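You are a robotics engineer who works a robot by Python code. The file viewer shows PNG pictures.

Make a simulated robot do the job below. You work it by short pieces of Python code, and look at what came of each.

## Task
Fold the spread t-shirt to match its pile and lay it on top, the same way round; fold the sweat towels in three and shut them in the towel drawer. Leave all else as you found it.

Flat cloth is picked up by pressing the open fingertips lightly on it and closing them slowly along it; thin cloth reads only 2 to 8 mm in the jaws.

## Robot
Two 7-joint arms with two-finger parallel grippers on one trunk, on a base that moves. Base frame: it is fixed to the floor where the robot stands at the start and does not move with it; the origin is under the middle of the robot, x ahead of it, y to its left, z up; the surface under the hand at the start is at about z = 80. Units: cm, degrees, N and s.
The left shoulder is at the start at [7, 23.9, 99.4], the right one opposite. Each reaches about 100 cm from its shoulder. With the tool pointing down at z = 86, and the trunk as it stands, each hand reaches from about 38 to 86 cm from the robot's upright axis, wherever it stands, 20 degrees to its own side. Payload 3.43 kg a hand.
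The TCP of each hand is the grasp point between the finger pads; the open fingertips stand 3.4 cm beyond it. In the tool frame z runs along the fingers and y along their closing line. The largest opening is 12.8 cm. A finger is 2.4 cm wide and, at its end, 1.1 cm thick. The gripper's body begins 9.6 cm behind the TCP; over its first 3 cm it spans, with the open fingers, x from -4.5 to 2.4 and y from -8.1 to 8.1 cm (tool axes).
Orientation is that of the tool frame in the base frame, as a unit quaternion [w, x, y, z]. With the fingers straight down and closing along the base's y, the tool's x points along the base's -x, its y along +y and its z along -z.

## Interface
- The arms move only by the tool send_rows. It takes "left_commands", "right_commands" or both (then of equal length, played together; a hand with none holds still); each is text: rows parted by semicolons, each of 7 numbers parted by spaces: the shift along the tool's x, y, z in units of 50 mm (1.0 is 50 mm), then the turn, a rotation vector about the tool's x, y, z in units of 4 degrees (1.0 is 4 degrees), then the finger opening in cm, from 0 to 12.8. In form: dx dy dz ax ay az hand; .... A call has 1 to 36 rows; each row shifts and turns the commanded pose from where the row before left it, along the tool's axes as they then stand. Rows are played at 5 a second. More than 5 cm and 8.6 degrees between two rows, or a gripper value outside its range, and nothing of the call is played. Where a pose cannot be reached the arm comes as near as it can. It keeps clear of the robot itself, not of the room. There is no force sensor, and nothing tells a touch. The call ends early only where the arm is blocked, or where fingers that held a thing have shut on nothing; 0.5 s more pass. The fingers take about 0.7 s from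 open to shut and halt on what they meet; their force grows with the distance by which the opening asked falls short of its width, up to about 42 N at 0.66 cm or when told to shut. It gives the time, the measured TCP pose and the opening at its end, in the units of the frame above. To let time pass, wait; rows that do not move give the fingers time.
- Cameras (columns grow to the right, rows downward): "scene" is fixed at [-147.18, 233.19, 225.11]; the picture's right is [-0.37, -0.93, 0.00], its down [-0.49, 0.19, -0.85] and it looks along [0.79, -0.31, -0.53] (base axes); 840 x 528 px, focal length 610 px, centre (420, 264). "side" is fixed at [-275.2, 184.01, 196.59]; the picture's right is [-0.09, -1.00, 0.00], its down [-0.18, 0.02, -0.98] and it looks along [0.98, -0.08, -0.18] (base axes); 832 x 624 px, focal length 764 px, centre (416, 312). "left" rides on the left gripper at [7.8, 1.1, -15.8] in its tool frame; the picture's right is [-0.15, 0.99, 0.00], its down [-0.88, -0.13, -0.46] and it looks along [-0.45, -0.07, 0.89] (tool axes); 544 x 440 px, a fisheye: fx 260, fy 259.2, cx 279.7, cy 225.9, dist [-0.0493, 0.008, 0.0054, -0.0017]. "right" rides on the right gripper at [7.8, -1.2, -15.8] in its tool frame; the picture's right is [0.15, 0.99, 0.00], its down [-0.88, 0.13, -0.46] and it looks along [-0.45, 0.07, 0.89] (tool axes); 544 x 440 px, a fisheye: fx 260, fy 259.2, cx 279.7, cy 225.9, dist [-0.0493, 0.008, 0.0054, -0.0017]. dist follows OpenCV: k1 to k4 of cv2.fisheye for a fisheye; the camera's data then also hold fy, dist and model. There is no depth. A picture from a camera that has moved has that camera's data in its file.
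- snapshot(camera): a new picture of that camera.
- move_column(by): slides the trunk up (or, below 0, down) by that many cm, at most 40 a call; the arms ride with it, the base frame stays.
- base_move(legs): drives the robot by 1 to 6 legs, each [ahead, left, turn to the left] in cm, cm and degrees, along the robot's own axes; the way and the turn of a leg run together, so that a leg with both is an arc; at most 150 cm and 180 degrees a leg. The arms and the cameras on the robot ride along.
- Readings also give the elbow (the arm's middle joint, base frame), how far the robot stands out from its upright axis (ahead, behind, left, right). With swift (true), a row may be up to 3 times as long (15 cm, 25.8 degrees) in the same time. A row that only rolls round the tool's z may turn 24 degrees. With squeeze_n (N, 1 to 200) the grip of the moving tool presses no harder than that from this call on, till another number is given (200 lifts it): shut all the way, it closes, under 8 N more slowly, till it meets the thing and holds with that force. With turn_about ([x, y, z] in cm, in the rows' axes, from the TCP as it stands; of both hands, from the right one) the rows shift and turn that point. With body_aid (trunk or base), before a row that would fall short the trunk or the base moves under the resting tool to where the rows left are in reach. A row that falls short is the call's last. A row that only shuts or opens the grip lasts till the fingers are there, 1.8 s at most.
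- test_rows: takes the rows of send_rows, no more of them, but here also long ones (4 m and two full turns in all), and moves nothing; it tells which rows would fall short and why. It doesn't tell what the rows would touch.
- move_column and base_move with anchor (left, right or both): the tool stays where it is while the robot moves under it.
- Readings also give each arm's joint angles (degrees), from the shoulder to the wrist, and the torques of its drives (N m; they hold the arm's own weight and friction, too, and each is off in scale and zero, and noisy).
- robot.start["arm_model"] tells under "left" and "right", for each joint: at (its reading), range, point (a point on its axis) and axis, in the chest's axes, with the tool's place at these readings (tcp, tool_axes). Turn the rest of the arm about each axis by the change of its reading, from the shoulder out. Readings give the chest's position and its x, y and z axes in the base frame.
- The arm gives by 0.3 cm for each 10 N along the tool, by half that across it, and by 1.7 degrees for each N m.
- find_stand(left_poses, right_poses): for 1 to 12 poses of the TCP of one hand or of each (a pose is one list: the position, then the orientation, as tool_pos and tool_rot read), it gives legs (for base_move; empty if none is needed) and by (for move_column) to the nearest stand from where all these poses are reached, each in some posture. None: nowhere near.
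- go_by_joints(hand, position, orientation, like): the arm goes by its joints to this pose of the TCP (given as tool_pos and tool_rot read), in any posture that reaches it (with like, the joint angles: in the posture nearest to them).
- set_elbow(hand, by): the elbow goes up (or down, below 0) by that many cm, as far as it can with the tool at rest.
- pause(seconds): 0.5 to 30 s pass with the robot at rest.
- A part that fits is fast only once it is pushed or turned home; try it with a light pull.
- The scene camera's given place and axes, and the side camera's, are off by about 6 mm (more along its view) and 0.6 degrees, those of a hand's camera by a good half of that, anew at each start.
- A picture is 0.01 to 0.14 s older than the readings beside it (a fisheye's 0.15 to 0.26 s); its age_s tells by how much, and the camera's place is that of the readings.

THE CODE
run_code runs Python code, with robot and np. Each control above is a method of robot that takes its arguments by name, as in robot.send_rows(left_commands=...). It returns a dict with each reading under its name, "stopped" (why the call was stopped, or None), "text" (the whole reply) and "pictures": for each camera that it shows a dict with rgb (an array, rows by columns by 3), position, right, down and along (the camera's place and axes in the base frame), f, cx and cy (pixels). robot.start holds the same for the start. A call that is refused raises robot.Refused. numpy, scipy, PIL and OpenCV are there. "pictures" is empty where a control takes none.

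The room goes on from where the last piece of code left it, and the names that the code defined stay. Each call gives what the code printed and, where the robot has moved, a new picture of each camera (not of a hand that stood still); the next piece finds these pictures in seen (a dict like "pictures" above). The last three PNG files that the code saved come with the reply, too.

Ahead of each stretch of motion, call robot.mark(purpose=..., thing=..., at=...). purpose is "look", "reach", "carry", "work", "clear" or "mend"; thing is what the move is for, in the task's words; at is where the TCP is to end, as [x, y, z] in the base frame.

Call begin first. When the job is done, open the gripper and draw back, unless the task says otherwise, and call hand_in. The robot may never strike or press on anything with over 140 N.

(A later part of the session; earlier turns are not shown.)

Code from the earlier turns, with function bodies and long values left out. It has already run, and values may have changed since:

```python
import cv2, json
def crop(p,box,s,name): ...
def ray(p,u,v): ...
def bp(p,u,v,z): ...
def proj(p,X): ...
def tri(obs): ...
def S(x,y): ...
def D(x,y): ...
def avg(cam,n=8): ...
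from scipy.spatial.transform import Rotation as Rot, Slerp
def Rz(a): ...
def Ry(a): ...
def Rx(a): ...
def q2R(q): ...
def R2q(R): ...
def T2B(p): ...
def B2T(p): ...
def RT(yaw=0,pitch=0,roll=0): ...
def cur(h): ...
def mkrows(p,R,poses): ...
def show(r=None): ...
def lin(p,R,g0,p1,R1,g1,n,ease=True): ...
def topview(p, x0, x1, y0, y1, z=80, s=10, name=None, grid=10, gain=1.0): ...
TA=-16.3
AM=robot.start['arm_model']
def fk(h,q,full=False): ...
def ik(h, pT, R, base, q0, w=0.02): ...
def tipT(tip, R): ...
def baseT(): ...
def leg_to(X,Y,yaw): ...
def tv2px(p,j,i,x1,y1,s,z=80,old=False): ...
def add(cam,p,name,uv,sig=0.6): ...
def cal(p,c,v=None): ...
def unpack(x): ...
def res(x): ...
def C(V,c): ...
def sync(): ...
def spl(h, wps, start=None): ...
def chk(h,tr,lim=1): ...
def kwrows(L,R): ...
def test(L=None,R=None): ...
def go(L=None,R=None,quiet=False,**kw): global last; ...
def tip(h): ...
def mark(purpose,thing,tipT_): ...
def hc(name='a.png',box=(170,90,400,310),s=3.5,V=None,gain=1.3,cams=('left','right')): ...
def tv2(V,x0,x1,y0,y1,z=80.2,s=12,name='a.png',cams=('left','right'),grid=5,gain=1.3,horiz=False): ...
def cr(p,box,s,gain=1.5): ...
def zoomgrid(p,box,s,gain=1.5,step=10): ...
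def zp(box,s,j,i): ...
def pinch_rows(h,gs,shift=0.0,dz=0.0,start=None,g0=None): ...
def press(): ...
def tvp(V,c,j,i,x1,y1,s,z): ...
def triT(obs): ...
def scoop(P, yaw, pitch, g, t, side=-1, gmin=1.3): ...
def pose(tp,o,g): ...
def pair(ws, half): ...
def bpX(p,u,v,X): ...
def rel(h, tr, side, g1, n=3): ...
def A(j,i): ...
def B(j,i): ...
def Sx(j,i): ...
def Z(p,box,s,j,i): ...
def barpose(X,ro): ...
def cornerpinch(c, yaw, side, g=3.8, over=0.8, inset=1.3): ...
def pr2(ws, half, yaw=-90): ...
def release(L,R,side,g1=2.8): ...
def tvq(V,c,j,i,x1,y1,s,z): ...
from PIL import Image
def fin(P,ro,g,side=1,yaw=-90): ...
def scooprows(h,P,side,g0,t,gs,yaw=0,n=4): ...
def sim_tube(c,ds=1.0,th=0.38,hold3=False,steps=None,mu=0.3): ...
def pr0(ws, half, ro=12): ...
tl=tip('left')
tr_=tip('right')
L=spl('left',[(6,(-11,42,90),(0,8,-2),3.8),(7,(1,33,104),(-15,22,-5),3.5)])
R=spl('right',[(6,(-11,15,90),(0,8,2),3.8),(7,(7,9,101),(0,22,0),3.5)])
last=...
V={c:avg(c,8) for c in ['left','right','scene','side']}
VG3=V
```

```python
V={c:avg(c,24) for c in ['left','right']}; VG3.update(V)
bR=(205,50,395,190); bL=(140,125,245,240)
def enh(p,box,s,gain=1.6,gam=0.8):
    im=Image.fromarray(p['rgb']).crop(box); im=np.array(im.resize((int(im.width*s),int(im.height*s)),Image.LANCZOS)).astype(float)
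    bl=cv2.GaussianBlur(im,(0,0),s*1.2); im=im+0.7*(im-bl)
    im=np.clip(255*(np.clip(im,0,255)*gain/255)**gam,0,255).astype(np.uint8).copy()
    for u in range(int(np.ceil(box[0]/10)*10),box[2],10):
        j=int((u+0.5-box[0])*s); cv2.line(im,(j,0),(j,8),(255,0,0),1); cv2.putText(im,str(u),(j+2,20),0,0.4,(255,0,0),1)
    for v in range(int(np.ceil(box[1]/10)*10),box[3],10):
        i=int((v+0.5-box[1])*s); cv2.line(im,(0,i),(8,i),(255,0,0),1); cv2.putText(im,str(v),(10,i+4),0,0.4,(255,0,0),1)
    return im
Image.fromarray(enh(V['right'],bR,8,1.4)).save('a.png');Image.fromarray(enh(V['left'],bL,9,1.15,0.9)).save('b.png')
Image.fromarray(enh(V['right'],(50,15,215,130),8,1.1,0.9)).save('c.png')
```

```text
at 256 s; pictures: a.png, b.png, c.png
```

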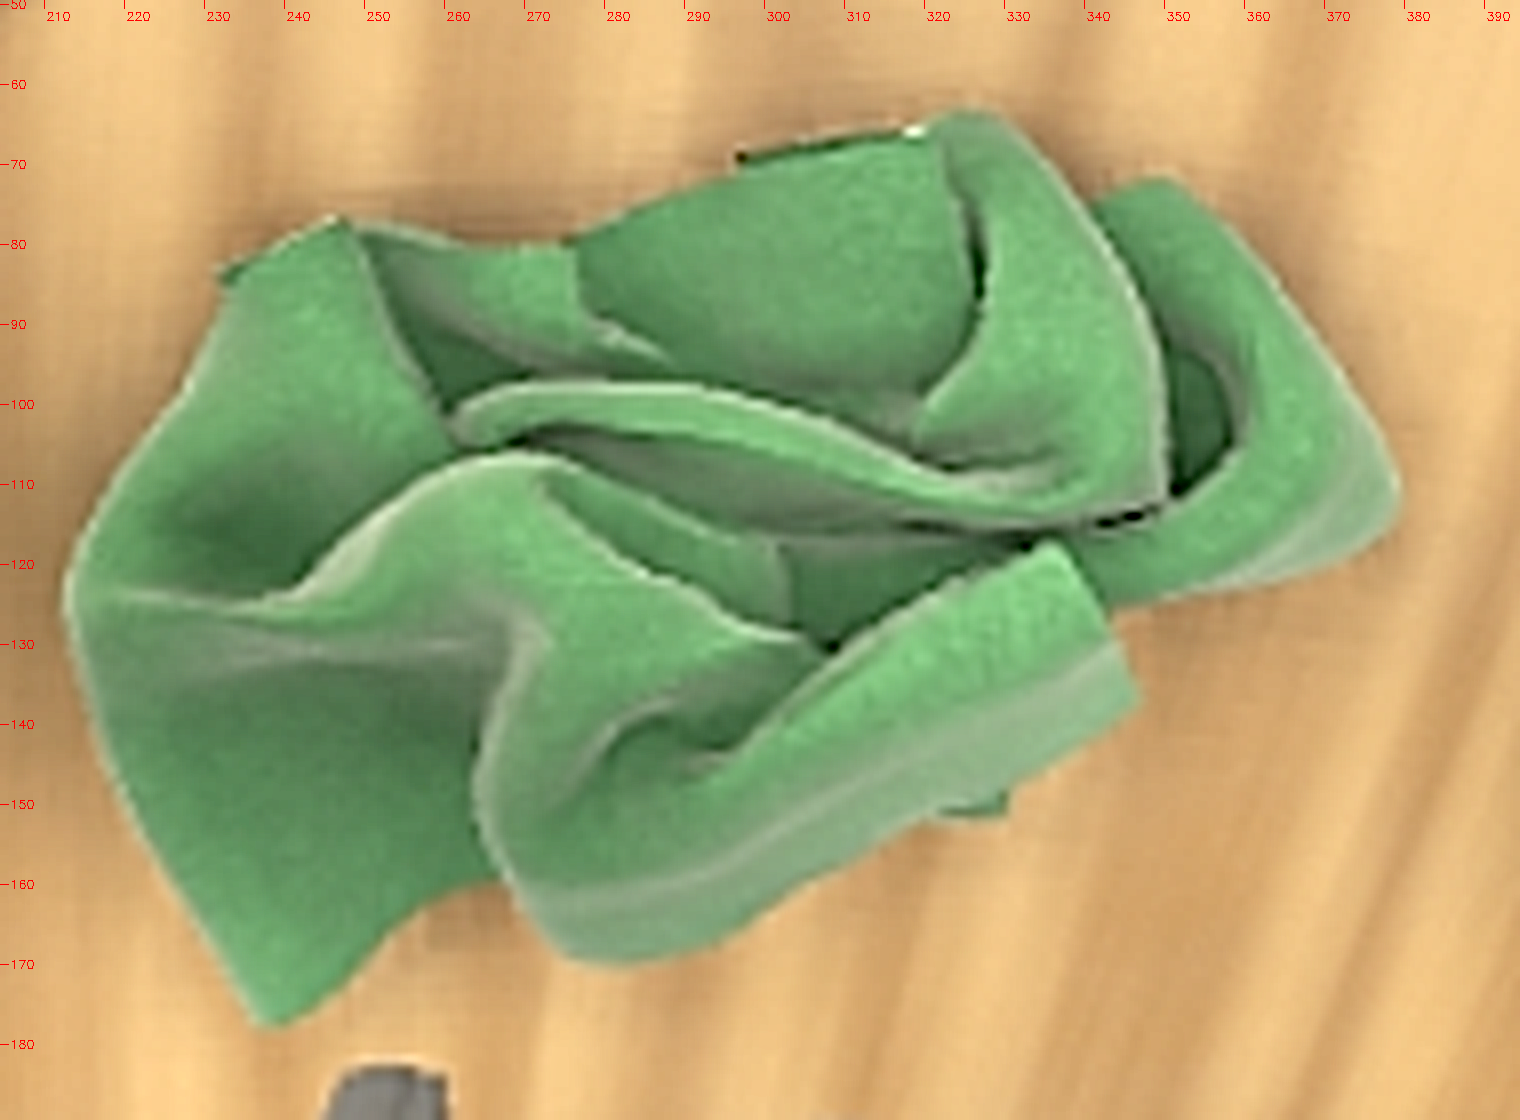

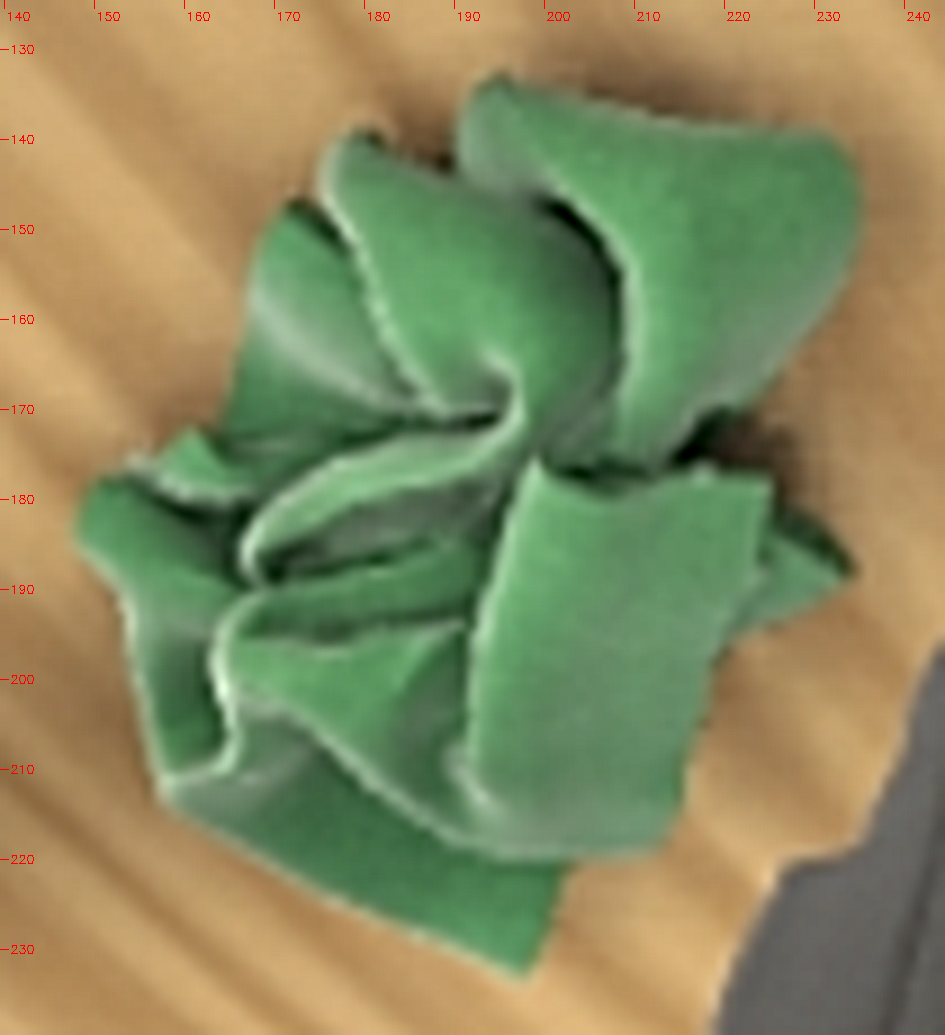

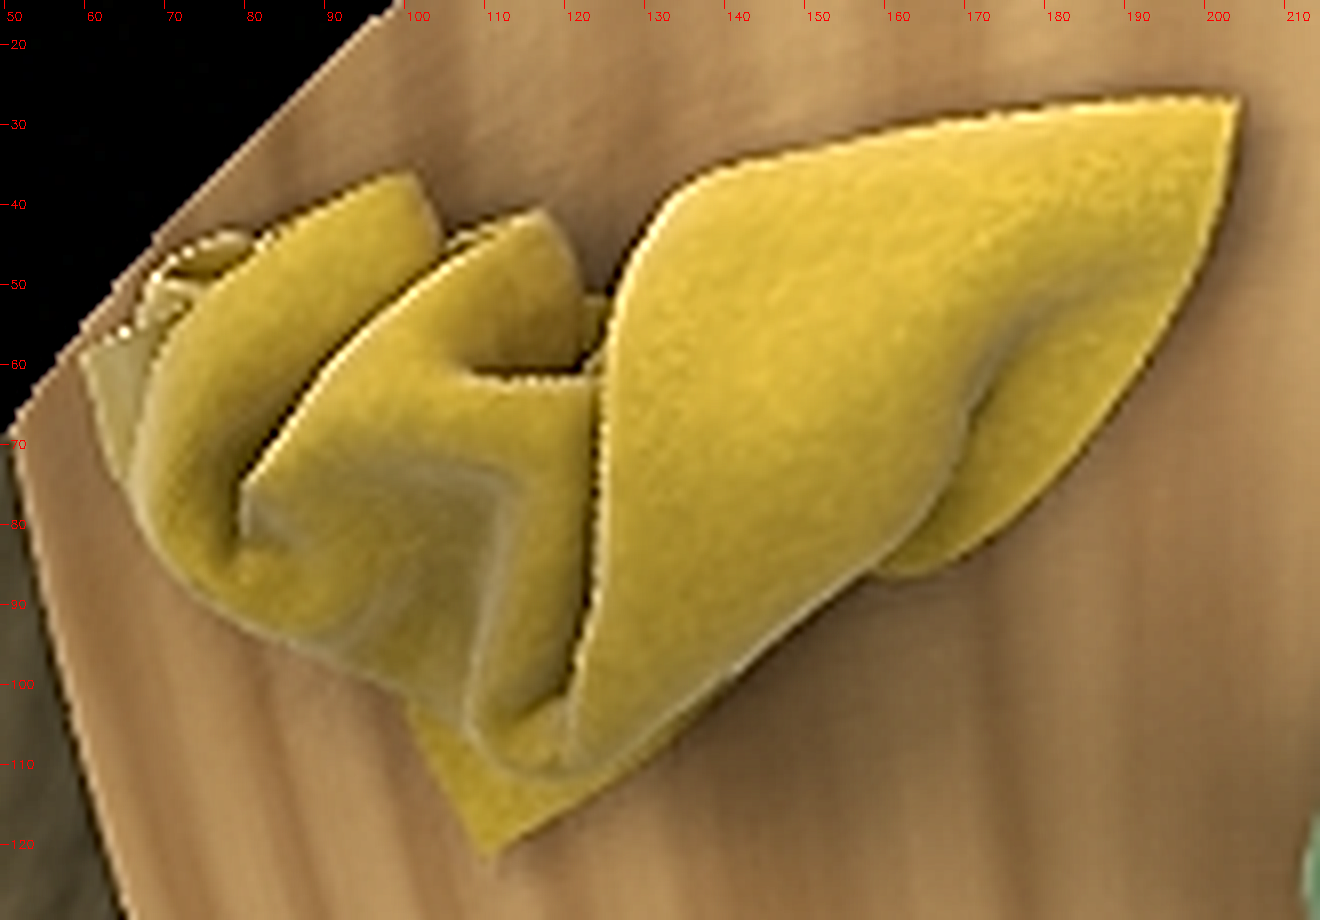

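```python
pl,pr_=C(V,'left'),C(V,'right')
for n,a,b in [('top corner',(335.5,117),(199,175)),('top end other',(346.5,137),(225,178)),('low bit',(330,151),(234,188)),('far tip',(238,177.5),(197.5,233)),('left bump',(379,111),(234,146)),('near1',(349,71.5),(195,132.5)),('near2',(325,63),(179,139)),('flap root',(294,145),(191,210)),('flap root2',(280,170),(205,220)),('right bump',(212,123),(157,212))]:
    print(n,triT([(pr_,*a),(pl,*b)]))
tv2(V,44,72,32,62,z=84,s=30,name='a.png',horiz=True,gain=1.5)
```

```text
top corner (array([54.1, 52.4, 84.7]), array([0.09, 0.09]))
top end other (array([57.7, 55.2, 83. ]), array([0.12, 0.12]))
low bit (array([62. , 54. , 80.7]), array([0.09, 0.09]))
far tip (array([68.9, 39.8, 82.3]), array([0.05, 0.05]))
left bump (array([53.1, 59.3, 81.4]), array([0.4, 0.4]))
near1 (array([48.5, 53.7, 79.6]), array([0.15, 0.15]))
near2 (array([48.1, 50.2, 79.5]), array([0.16, 0.16]))
flap root (array([58.6, 47.6, 86.8]), array([0.3, 0.3]))
flap root2 (array([64.1, 46.4, 84.8]), array([0.09, 0.09]))
right bump (array([58.9, 35.4, 82.4]), array([0.17, 0.17]))
at 256 s; pictures: a.png
```

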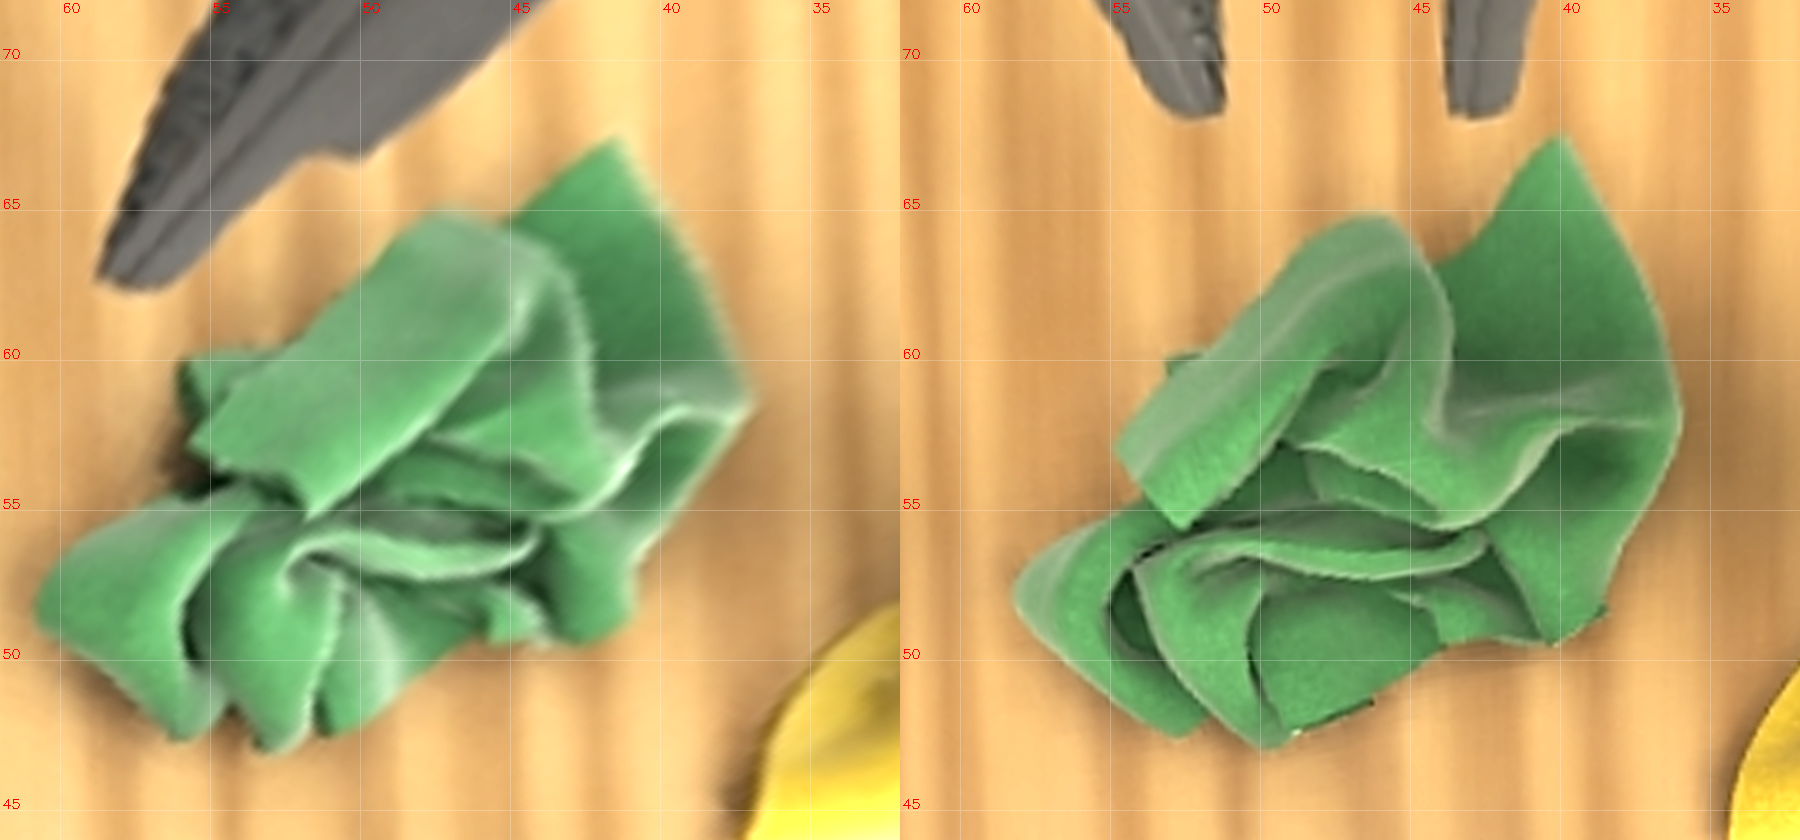

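```python
R=spl('right',[(10,(58.5,22,94),(-25,22,0),3.3)])
if test(None,R):
    mark('reach','yellow sweat towel',(57,18,80.3)); go(None,R)
V={c:avg(c,16) for c in ['left','right']}; VY1=V
Image.fromarray(enh(V['right'],(150,20,400,220),6,1.1,0.9)).save('a.png')
Image.fromarray(enh(V['right'],(330,20,540,220),6,1.3,0.8)).save('b.png')
tv2(V,38,66,2,40,z=80.5,s=24,name='c.png',horiz=True,gain=1.2)
```

```text
right 10 rows, max step [3.3 3.3]
every row is in reach
right tip [58.44 21.94 94.12] err [-0.07 -0.06  0.12] rot err [-0.  -0.2 -0.1] open 3.47 q [104.9, 63.1, -120.1, 97.1, -106.4, 61.6, -114.9] tq [20.97, -4.38, 10.39, -1.47, -0.5, 0.07, 0.1]
at 259 s; pictures: scene, right, side, a.png, b.png, c.png
```

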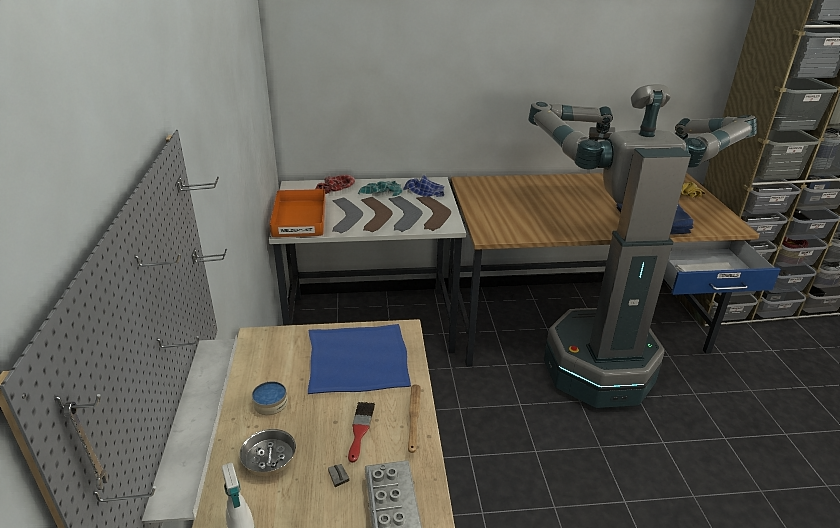

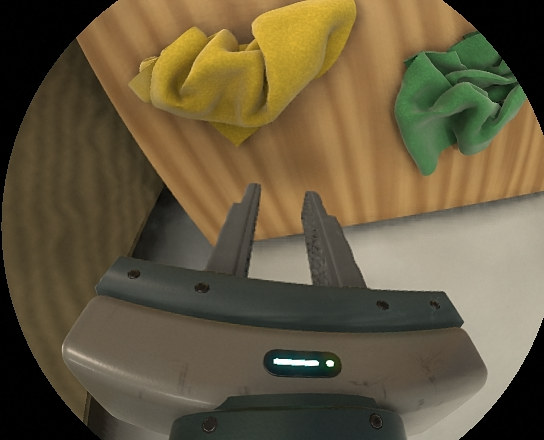

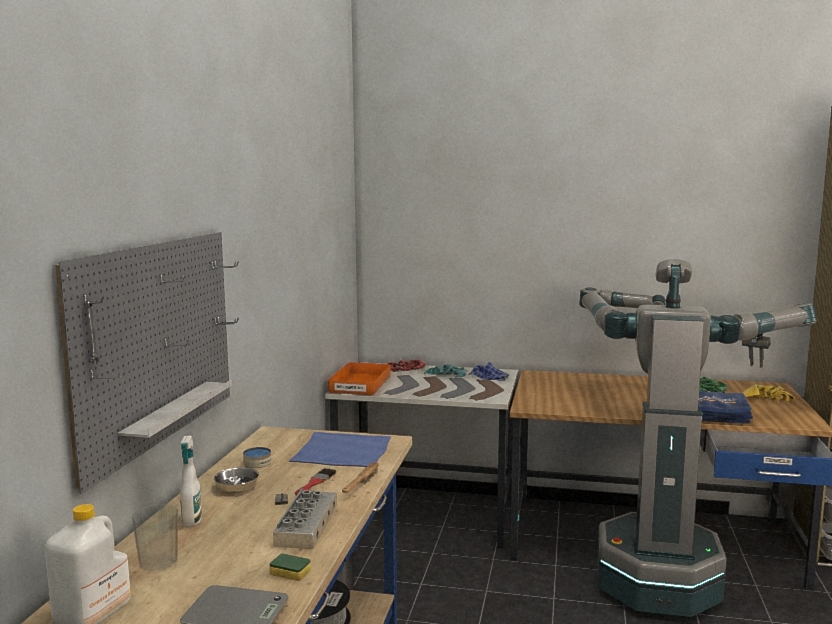

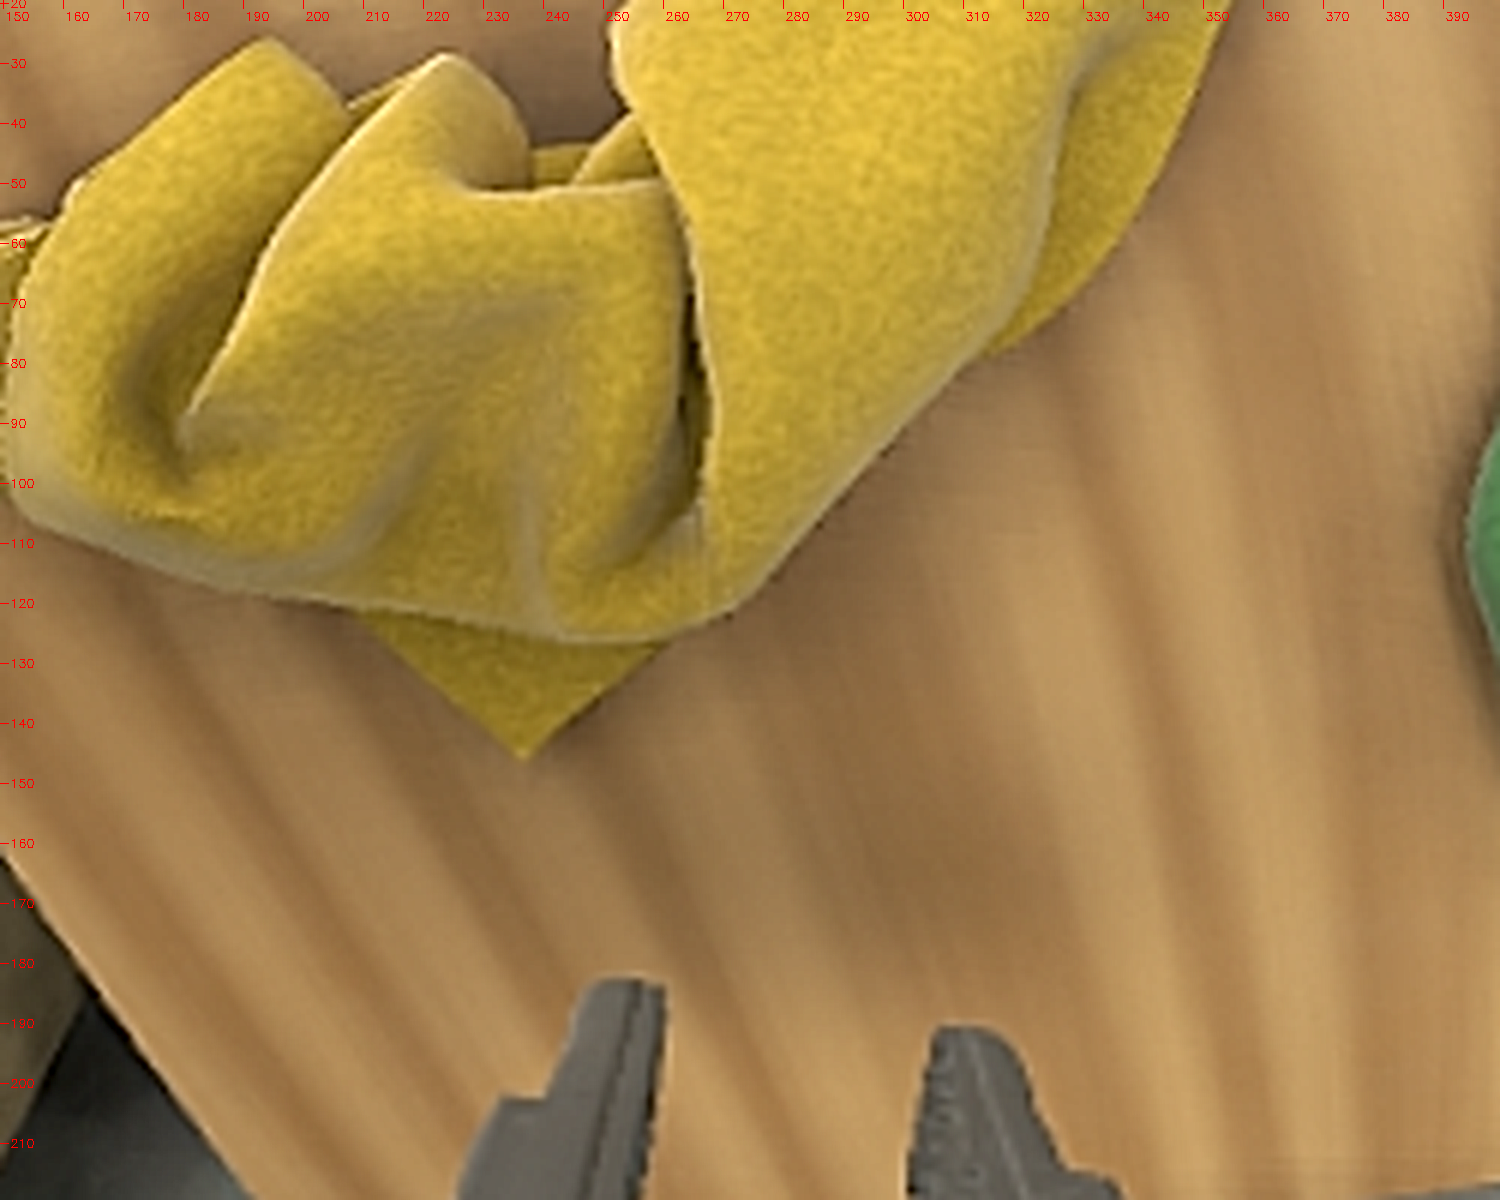

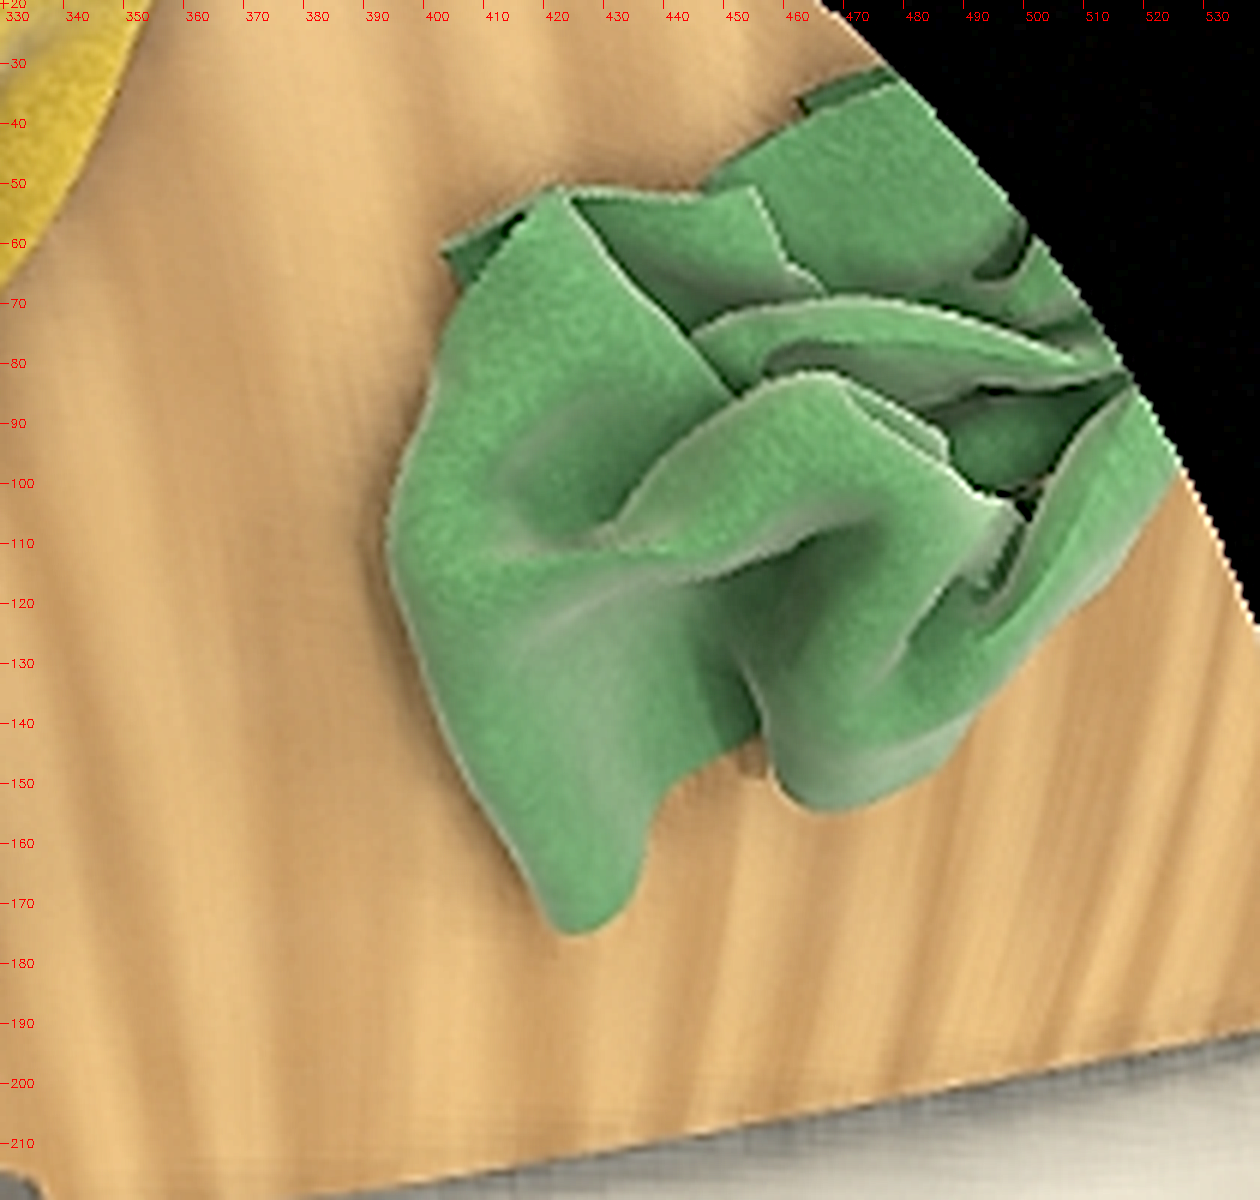

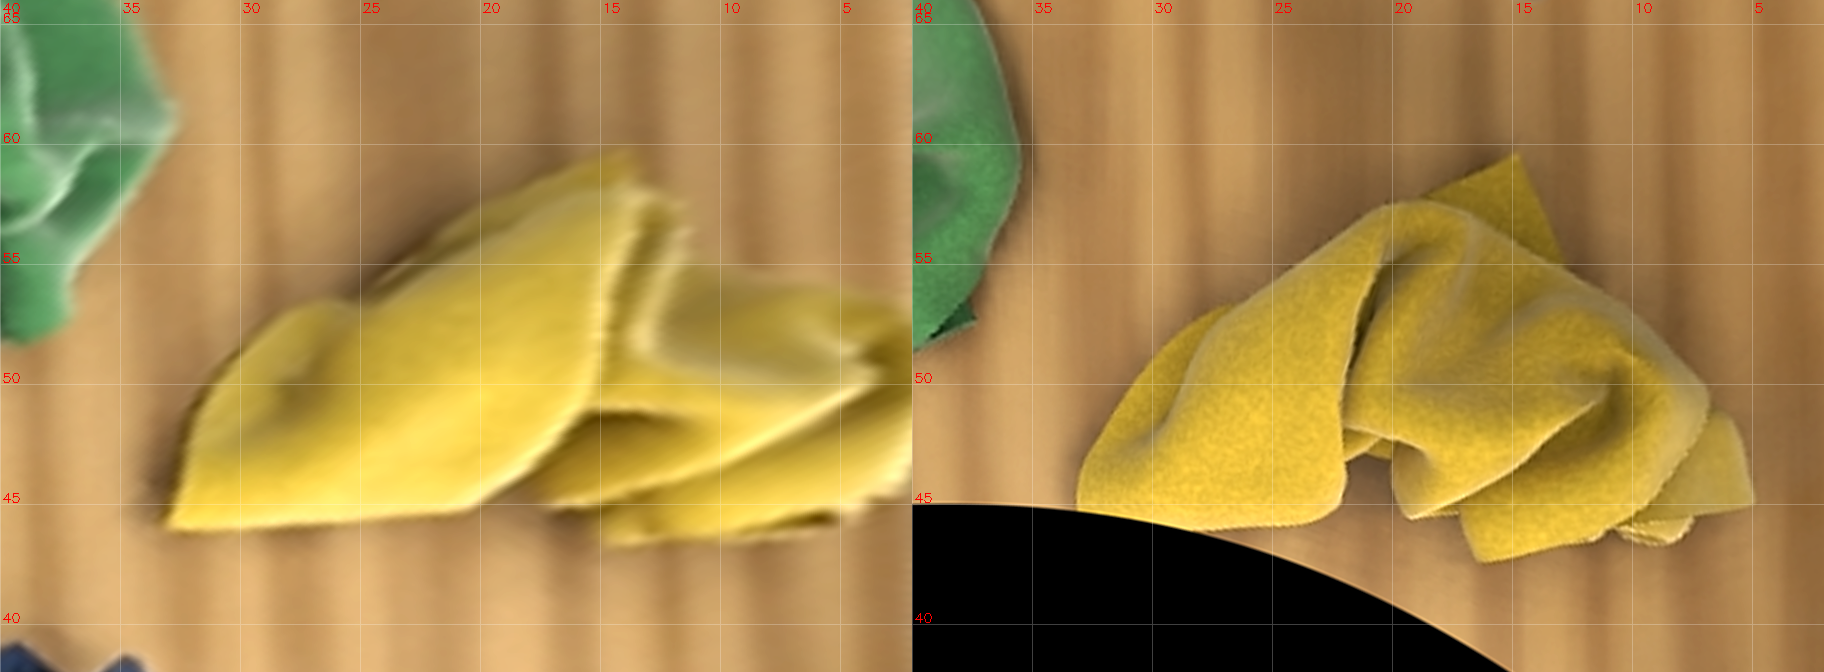

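```python
pr1=C(VG3,'right');pl1=C(VG3,'left');pr2_=C(VY1,'right')
Image.fromarray(np.hstack([enh(VY1['left'],(55,155,140,240),10,1.0,0.9),enh(VY1['right'],(285,0,370,85),10,1.0,0.9)])).save('a.png')
print('C',triT([(pr1,110.7,121.3),(pr2_,236.3,146)]))
for z in (80.4,81,82): print('A',z,B2T(bp(pr1,204.5,26.5,z)).round(1))
def poseL(tp,o): 
    p,R_,_=pose(tp,o,0); q=Rot.from_matrix(R_).as_quat(); return list(p.round(2))+[q[3],q[0],q[1],q[2]]
A_=(45,31.3,80.05);C_=(57.3,15.6,80.05)
print(robot.find_stand(left_poses=[poseL(A_,(-17,0,0))],right_poses=[poseL(C_,(-63,0,0))]))
for b in [(-9.1,73.5,0.3,125),(-4,69,-15,125),(-4,69,-15,119),(-5,70,-20,119)]:
  for h,p,o in [('left',A_,(-17,0,0)),('right',C_,(-63,0,0))]:
    R_=RT(*o); q,e,el=ik(h,tipT(p,R_),R_,b,last[h+'_joint angles']); print(b,h,q.round(0),round(e,2),el.round(0))
print(AM['left']['range'],AM['right']['range'])
```

```text
C (array([60.1, 14.3, 79.4]), array([0.01, 0.01]))
A 80.4 [44.  33.3 80.4]
A 81 [43.9 33.5 81. ]
A 82 [43.9 33.8 82. ]
{'stopped': None, 'text': 'legs: [[7.5, -7.5, 0.0], [0.0, 0.0, -15.0]]\nby: -10.0', 'legs': [[7.5, -7.5, 0.0], [0.0, 0.0, -15.0]], 'by': -10.0, 'pictures': {}}
(-9.1, 73.5, 0.3, 125) left [ 67. -20. -90.  62.  66. -73.  66.] 12.83 [ 34.  80. 110.]
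(-9.1, 73.5, 0.3, 125) right [  83.   53. -112.   56.  -78.   65. -115.] 0.0 [ 26.  18. 121.]
(-4, 69, -15, 125) left [ 73. -19. -97.  53.  78. -80.  72.] 0.0 [ 41.  64. 114.]
(-4, 69, -15, 125) right [  84.   35. -111.   61.  -82.   66. -107.] 0.0 [ 26.  13. 120.]
(-4, 69, -15, 119) left [ 79. -18. -95.  58.  83. -83.  75.] 0.0 [ 43.  65. 112.]
(-4, 69, -15, 119) right [  90.   37. -111.   65.  -81.   71. -105.] 0.0 [ 25.  12. 118.]
(-5, 70, -20, 119) left [ 80. -12. -96.  60.  84. -82.  76.] 0.0 [ 44.  65. 112.]
(-5, 70, -20, 119) right [  87.   27. -107.   54.  -81.   74. -112.] 0.0 [ 25.  16. 116.]
[[-66.0, 170.0], [-23.0, 147.0], [-147.0, 147.0], [2.0, 144.0], [-164.0, 164.0], [-115.0, 115.0], [-172.0, 172.0]] [[-66.0, 170.0], [-23.0, 147.0], [-147.0, 147.0], [2.0, 144.0], [-164.0, 164.0], [-115.0, 115.0], [-172.0, 172.0]]
at 259 s; pictures: scene, side, a.png
```

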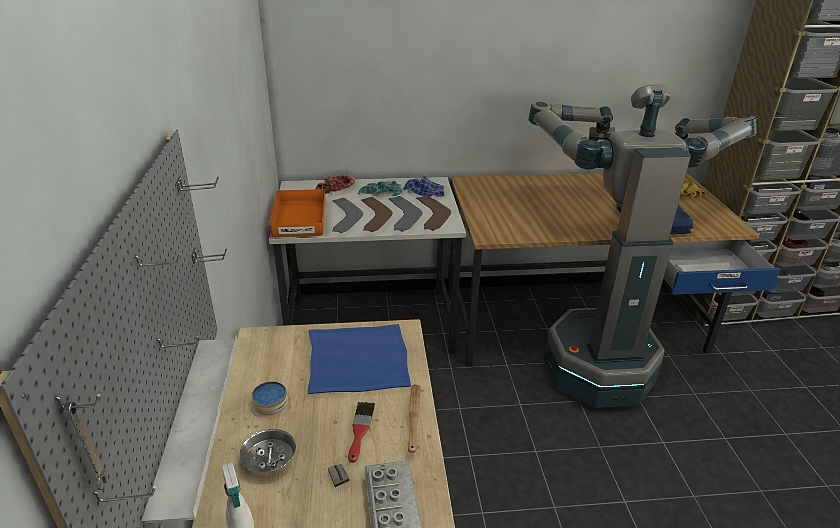

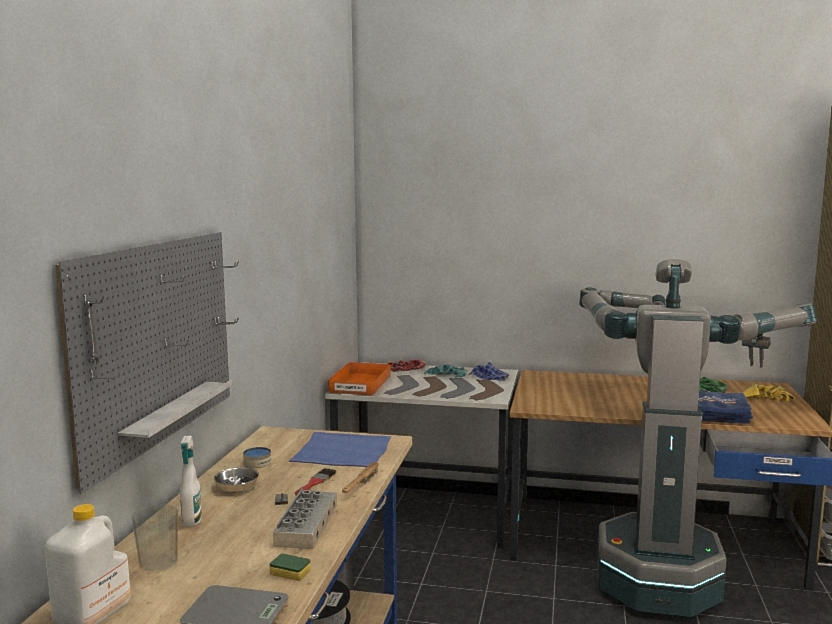

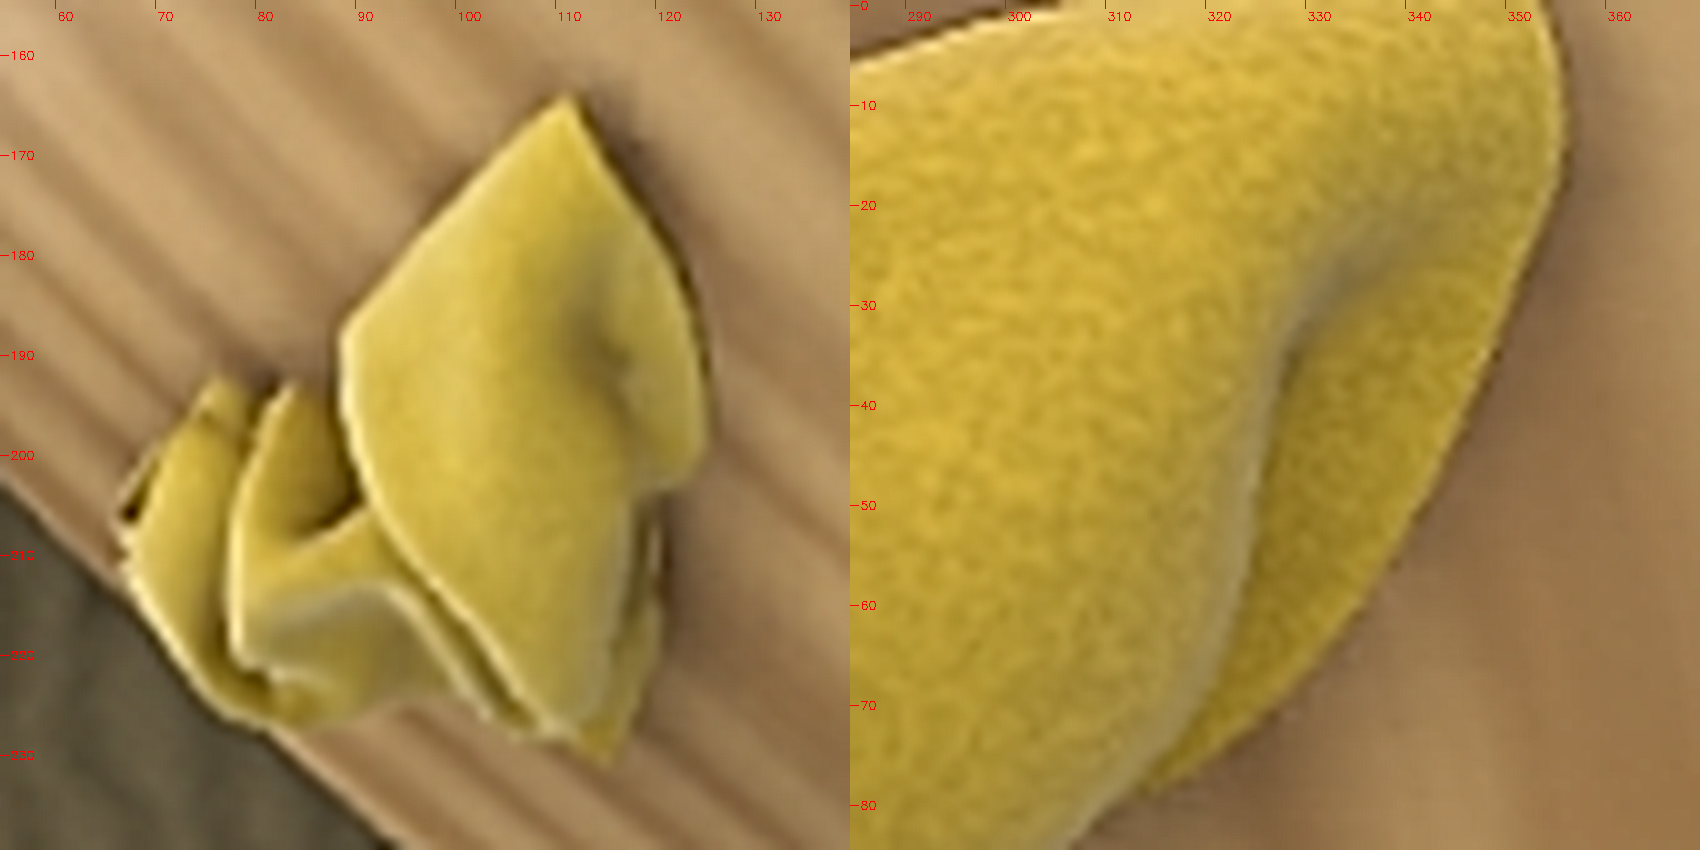

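```python
print('A',triT([(pr1,204.5,26.5),(C(VY1,'left'),111.2,163.7)]))
mark('reach','yellow sweat towel',(45,31.3,80.1))
last=robot.base_move(legs=[leg_to(-5.5,69.7,-19)],anchor='right'); sync(); show()
V={c:avg(c,8) for c in ['left','right']}; VY2=V
tv2(V,38,66,2,40,z=80.5,s=24,name='c.png',horiz=True,gain=1.1)
Image.fromarray(enh(V['left'],(120,40,360,220),6,1.2,0.85)).save('b.png')
```

```text
A (array([43.9, 33.4, 80.7]), array([0.05, 0.05]))
left T [ 47.72  48.22 107.06] ypr [-34.4  21.8  -4.8] open 3.46 q [98.0, 20.0, -92.7, 114.7, 75.8, -78.3, 80.9] elbT [ 52.  87. 131.]
right T [57.26 22.57 97.25] ypr [-25.   21.9  -0.2] open 3.47 q [100.2, 34.9, -115.1, 91.1, -103.4, 61.0, -112.2] elbT [ 20.  12. 130.]
t 262.2 stopped None baseT [-5.8 69.2] -18.9 chest z 124.95
at 262 s; pictures: scene, left, side, c.png, b.png
```

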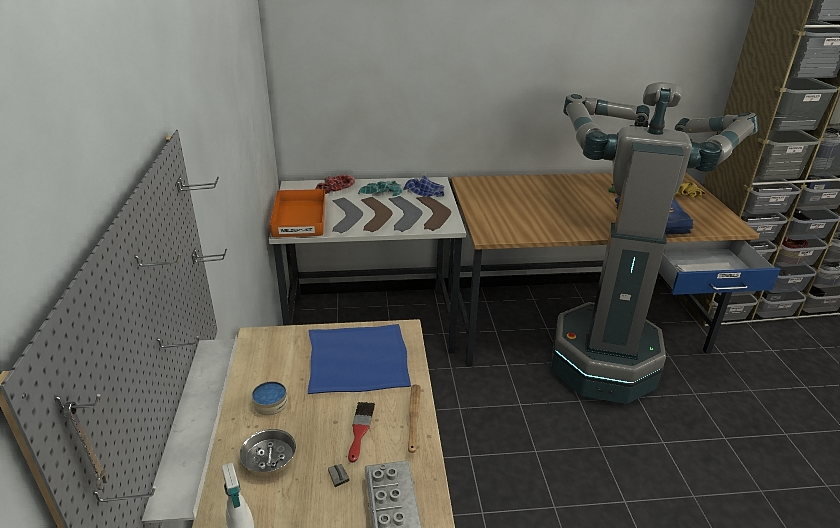

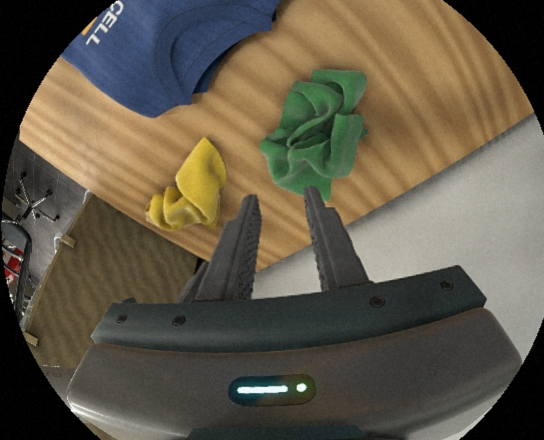

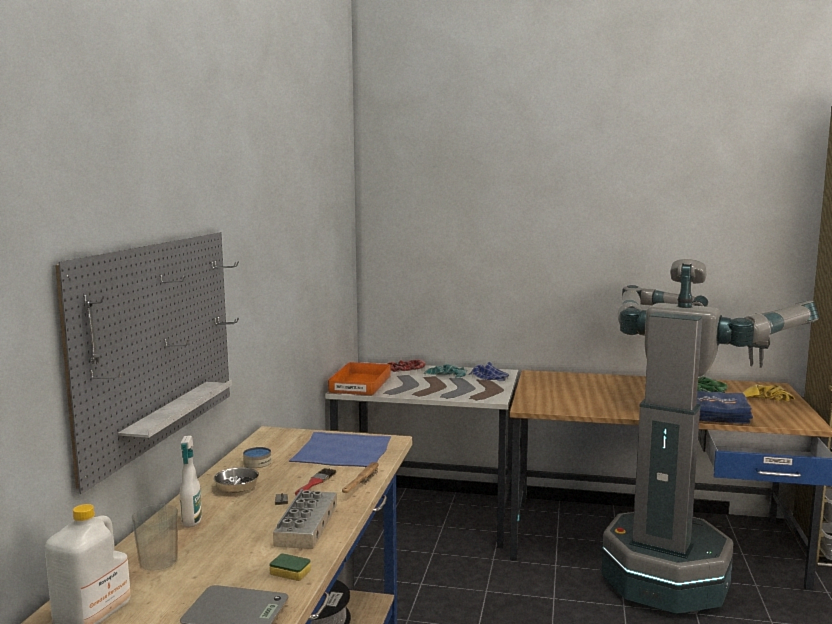

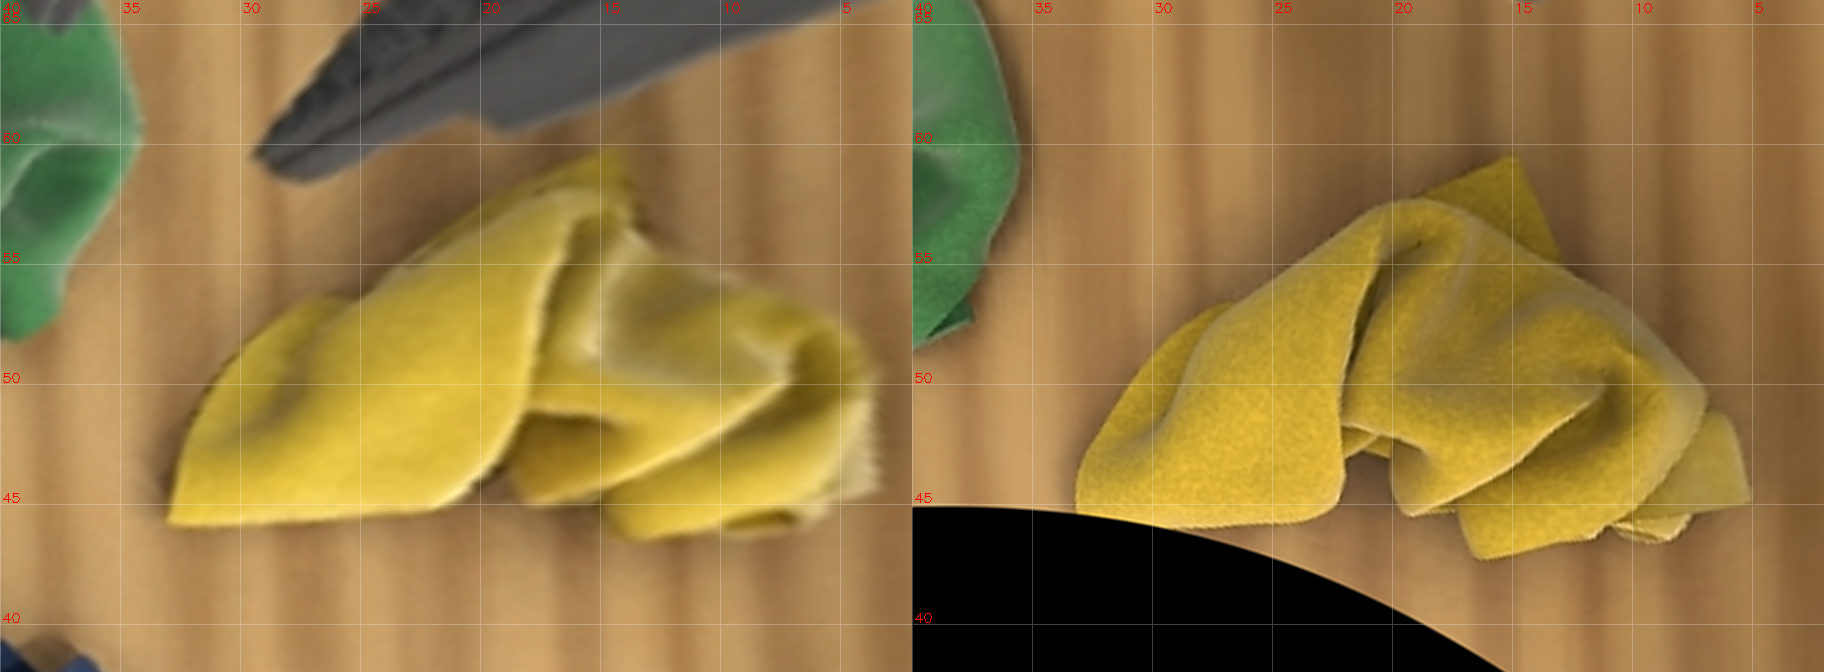

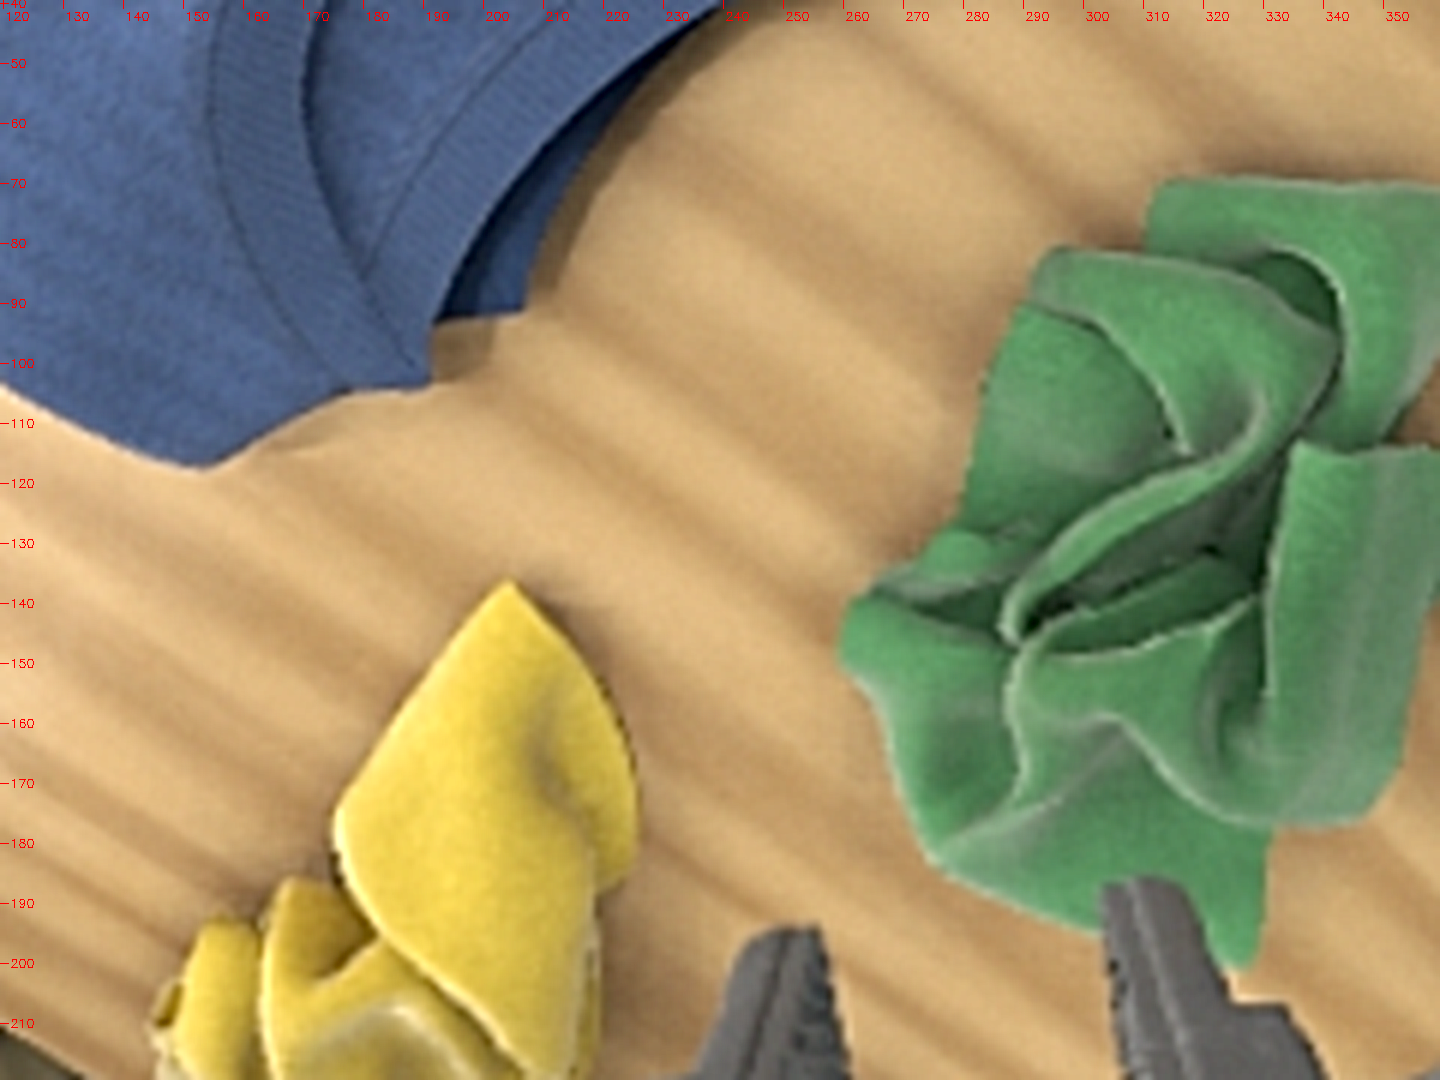

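```python
def cpin(c,yaw,xs,g=3.1,over=0.5,inset=1.3,ys=-1):
    Rm=Rz(-TA)@RT(yaw,0,0); return np.array(c,float)+ys*Rm[:2,1]*(over+g/2)+Rm[:2,0]*xs*inset
a=cpin((43.9,33.3),-12,-1);c=cpin((59.6,14.8),-64,1);print(a,c)
L=spl('left',[(12,(a[0],a[1]+0.5,87),(-12,5,0),3.1)]);R=spl('right',[(12,(c[0]+0.8,c[1]-0.2,87),(-64,0,0),3.1)])
L2=L+spl('left',[(3,(a[0],a[1],80.05),(-12,0,0),3.1)],start=L[-1][:2]);R2=R+spl('right',[(3,(c[0],c[1],80.05),(-64,0,0),3.1)],start=R[-1][:2])
if test(L2,R2):
    mark('reach','yellow sweat towel',(a[0],a[1],80.05)); go(L,R)
    V={c_:avg(c_,12) for c_ in ['left','right']}; VY3=V
    hc('a.png',box=(160,70,400,290),s=3.8,V=V,gain=1.1)
    tv2(V,38,66,2,40,z=80.5,s=24,name='c.png',horiz=True,gain=1.1)
```

```text
[44.74537291 31.02451222] [57.18758971 15.06977141]
left 15 rows, max step [3.  3.2]
right 15 rows, max step [3.  4.9]
every row is in reach
left tip [44.72 31.52 87.02] err [-0.03 -0.01  0.02] rot err [ 0.  -0.2 -0.3] open 3.16 q [82.9, -10.7, -97.7, 69.0, 80.2, -81.3, 88.1] tq [28.31, -3.01, 8.11, 0.17, -0.21, 0.0, -0.07]
right tip [57.95 14.85 87.  ] err [-0.04 -0.02  0.  ] rot err [ 0.  0. -0.] open 3.17 q [89.0, 27.6, -109.2, 53.5, -79.0, 73.6, -110.6] tq [32.27, 0.77, 8.09, -1.22, -0.23, 0.17, 0.2]
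at 266 s; pictures: scene, right, left, side, a.png, c.png
```

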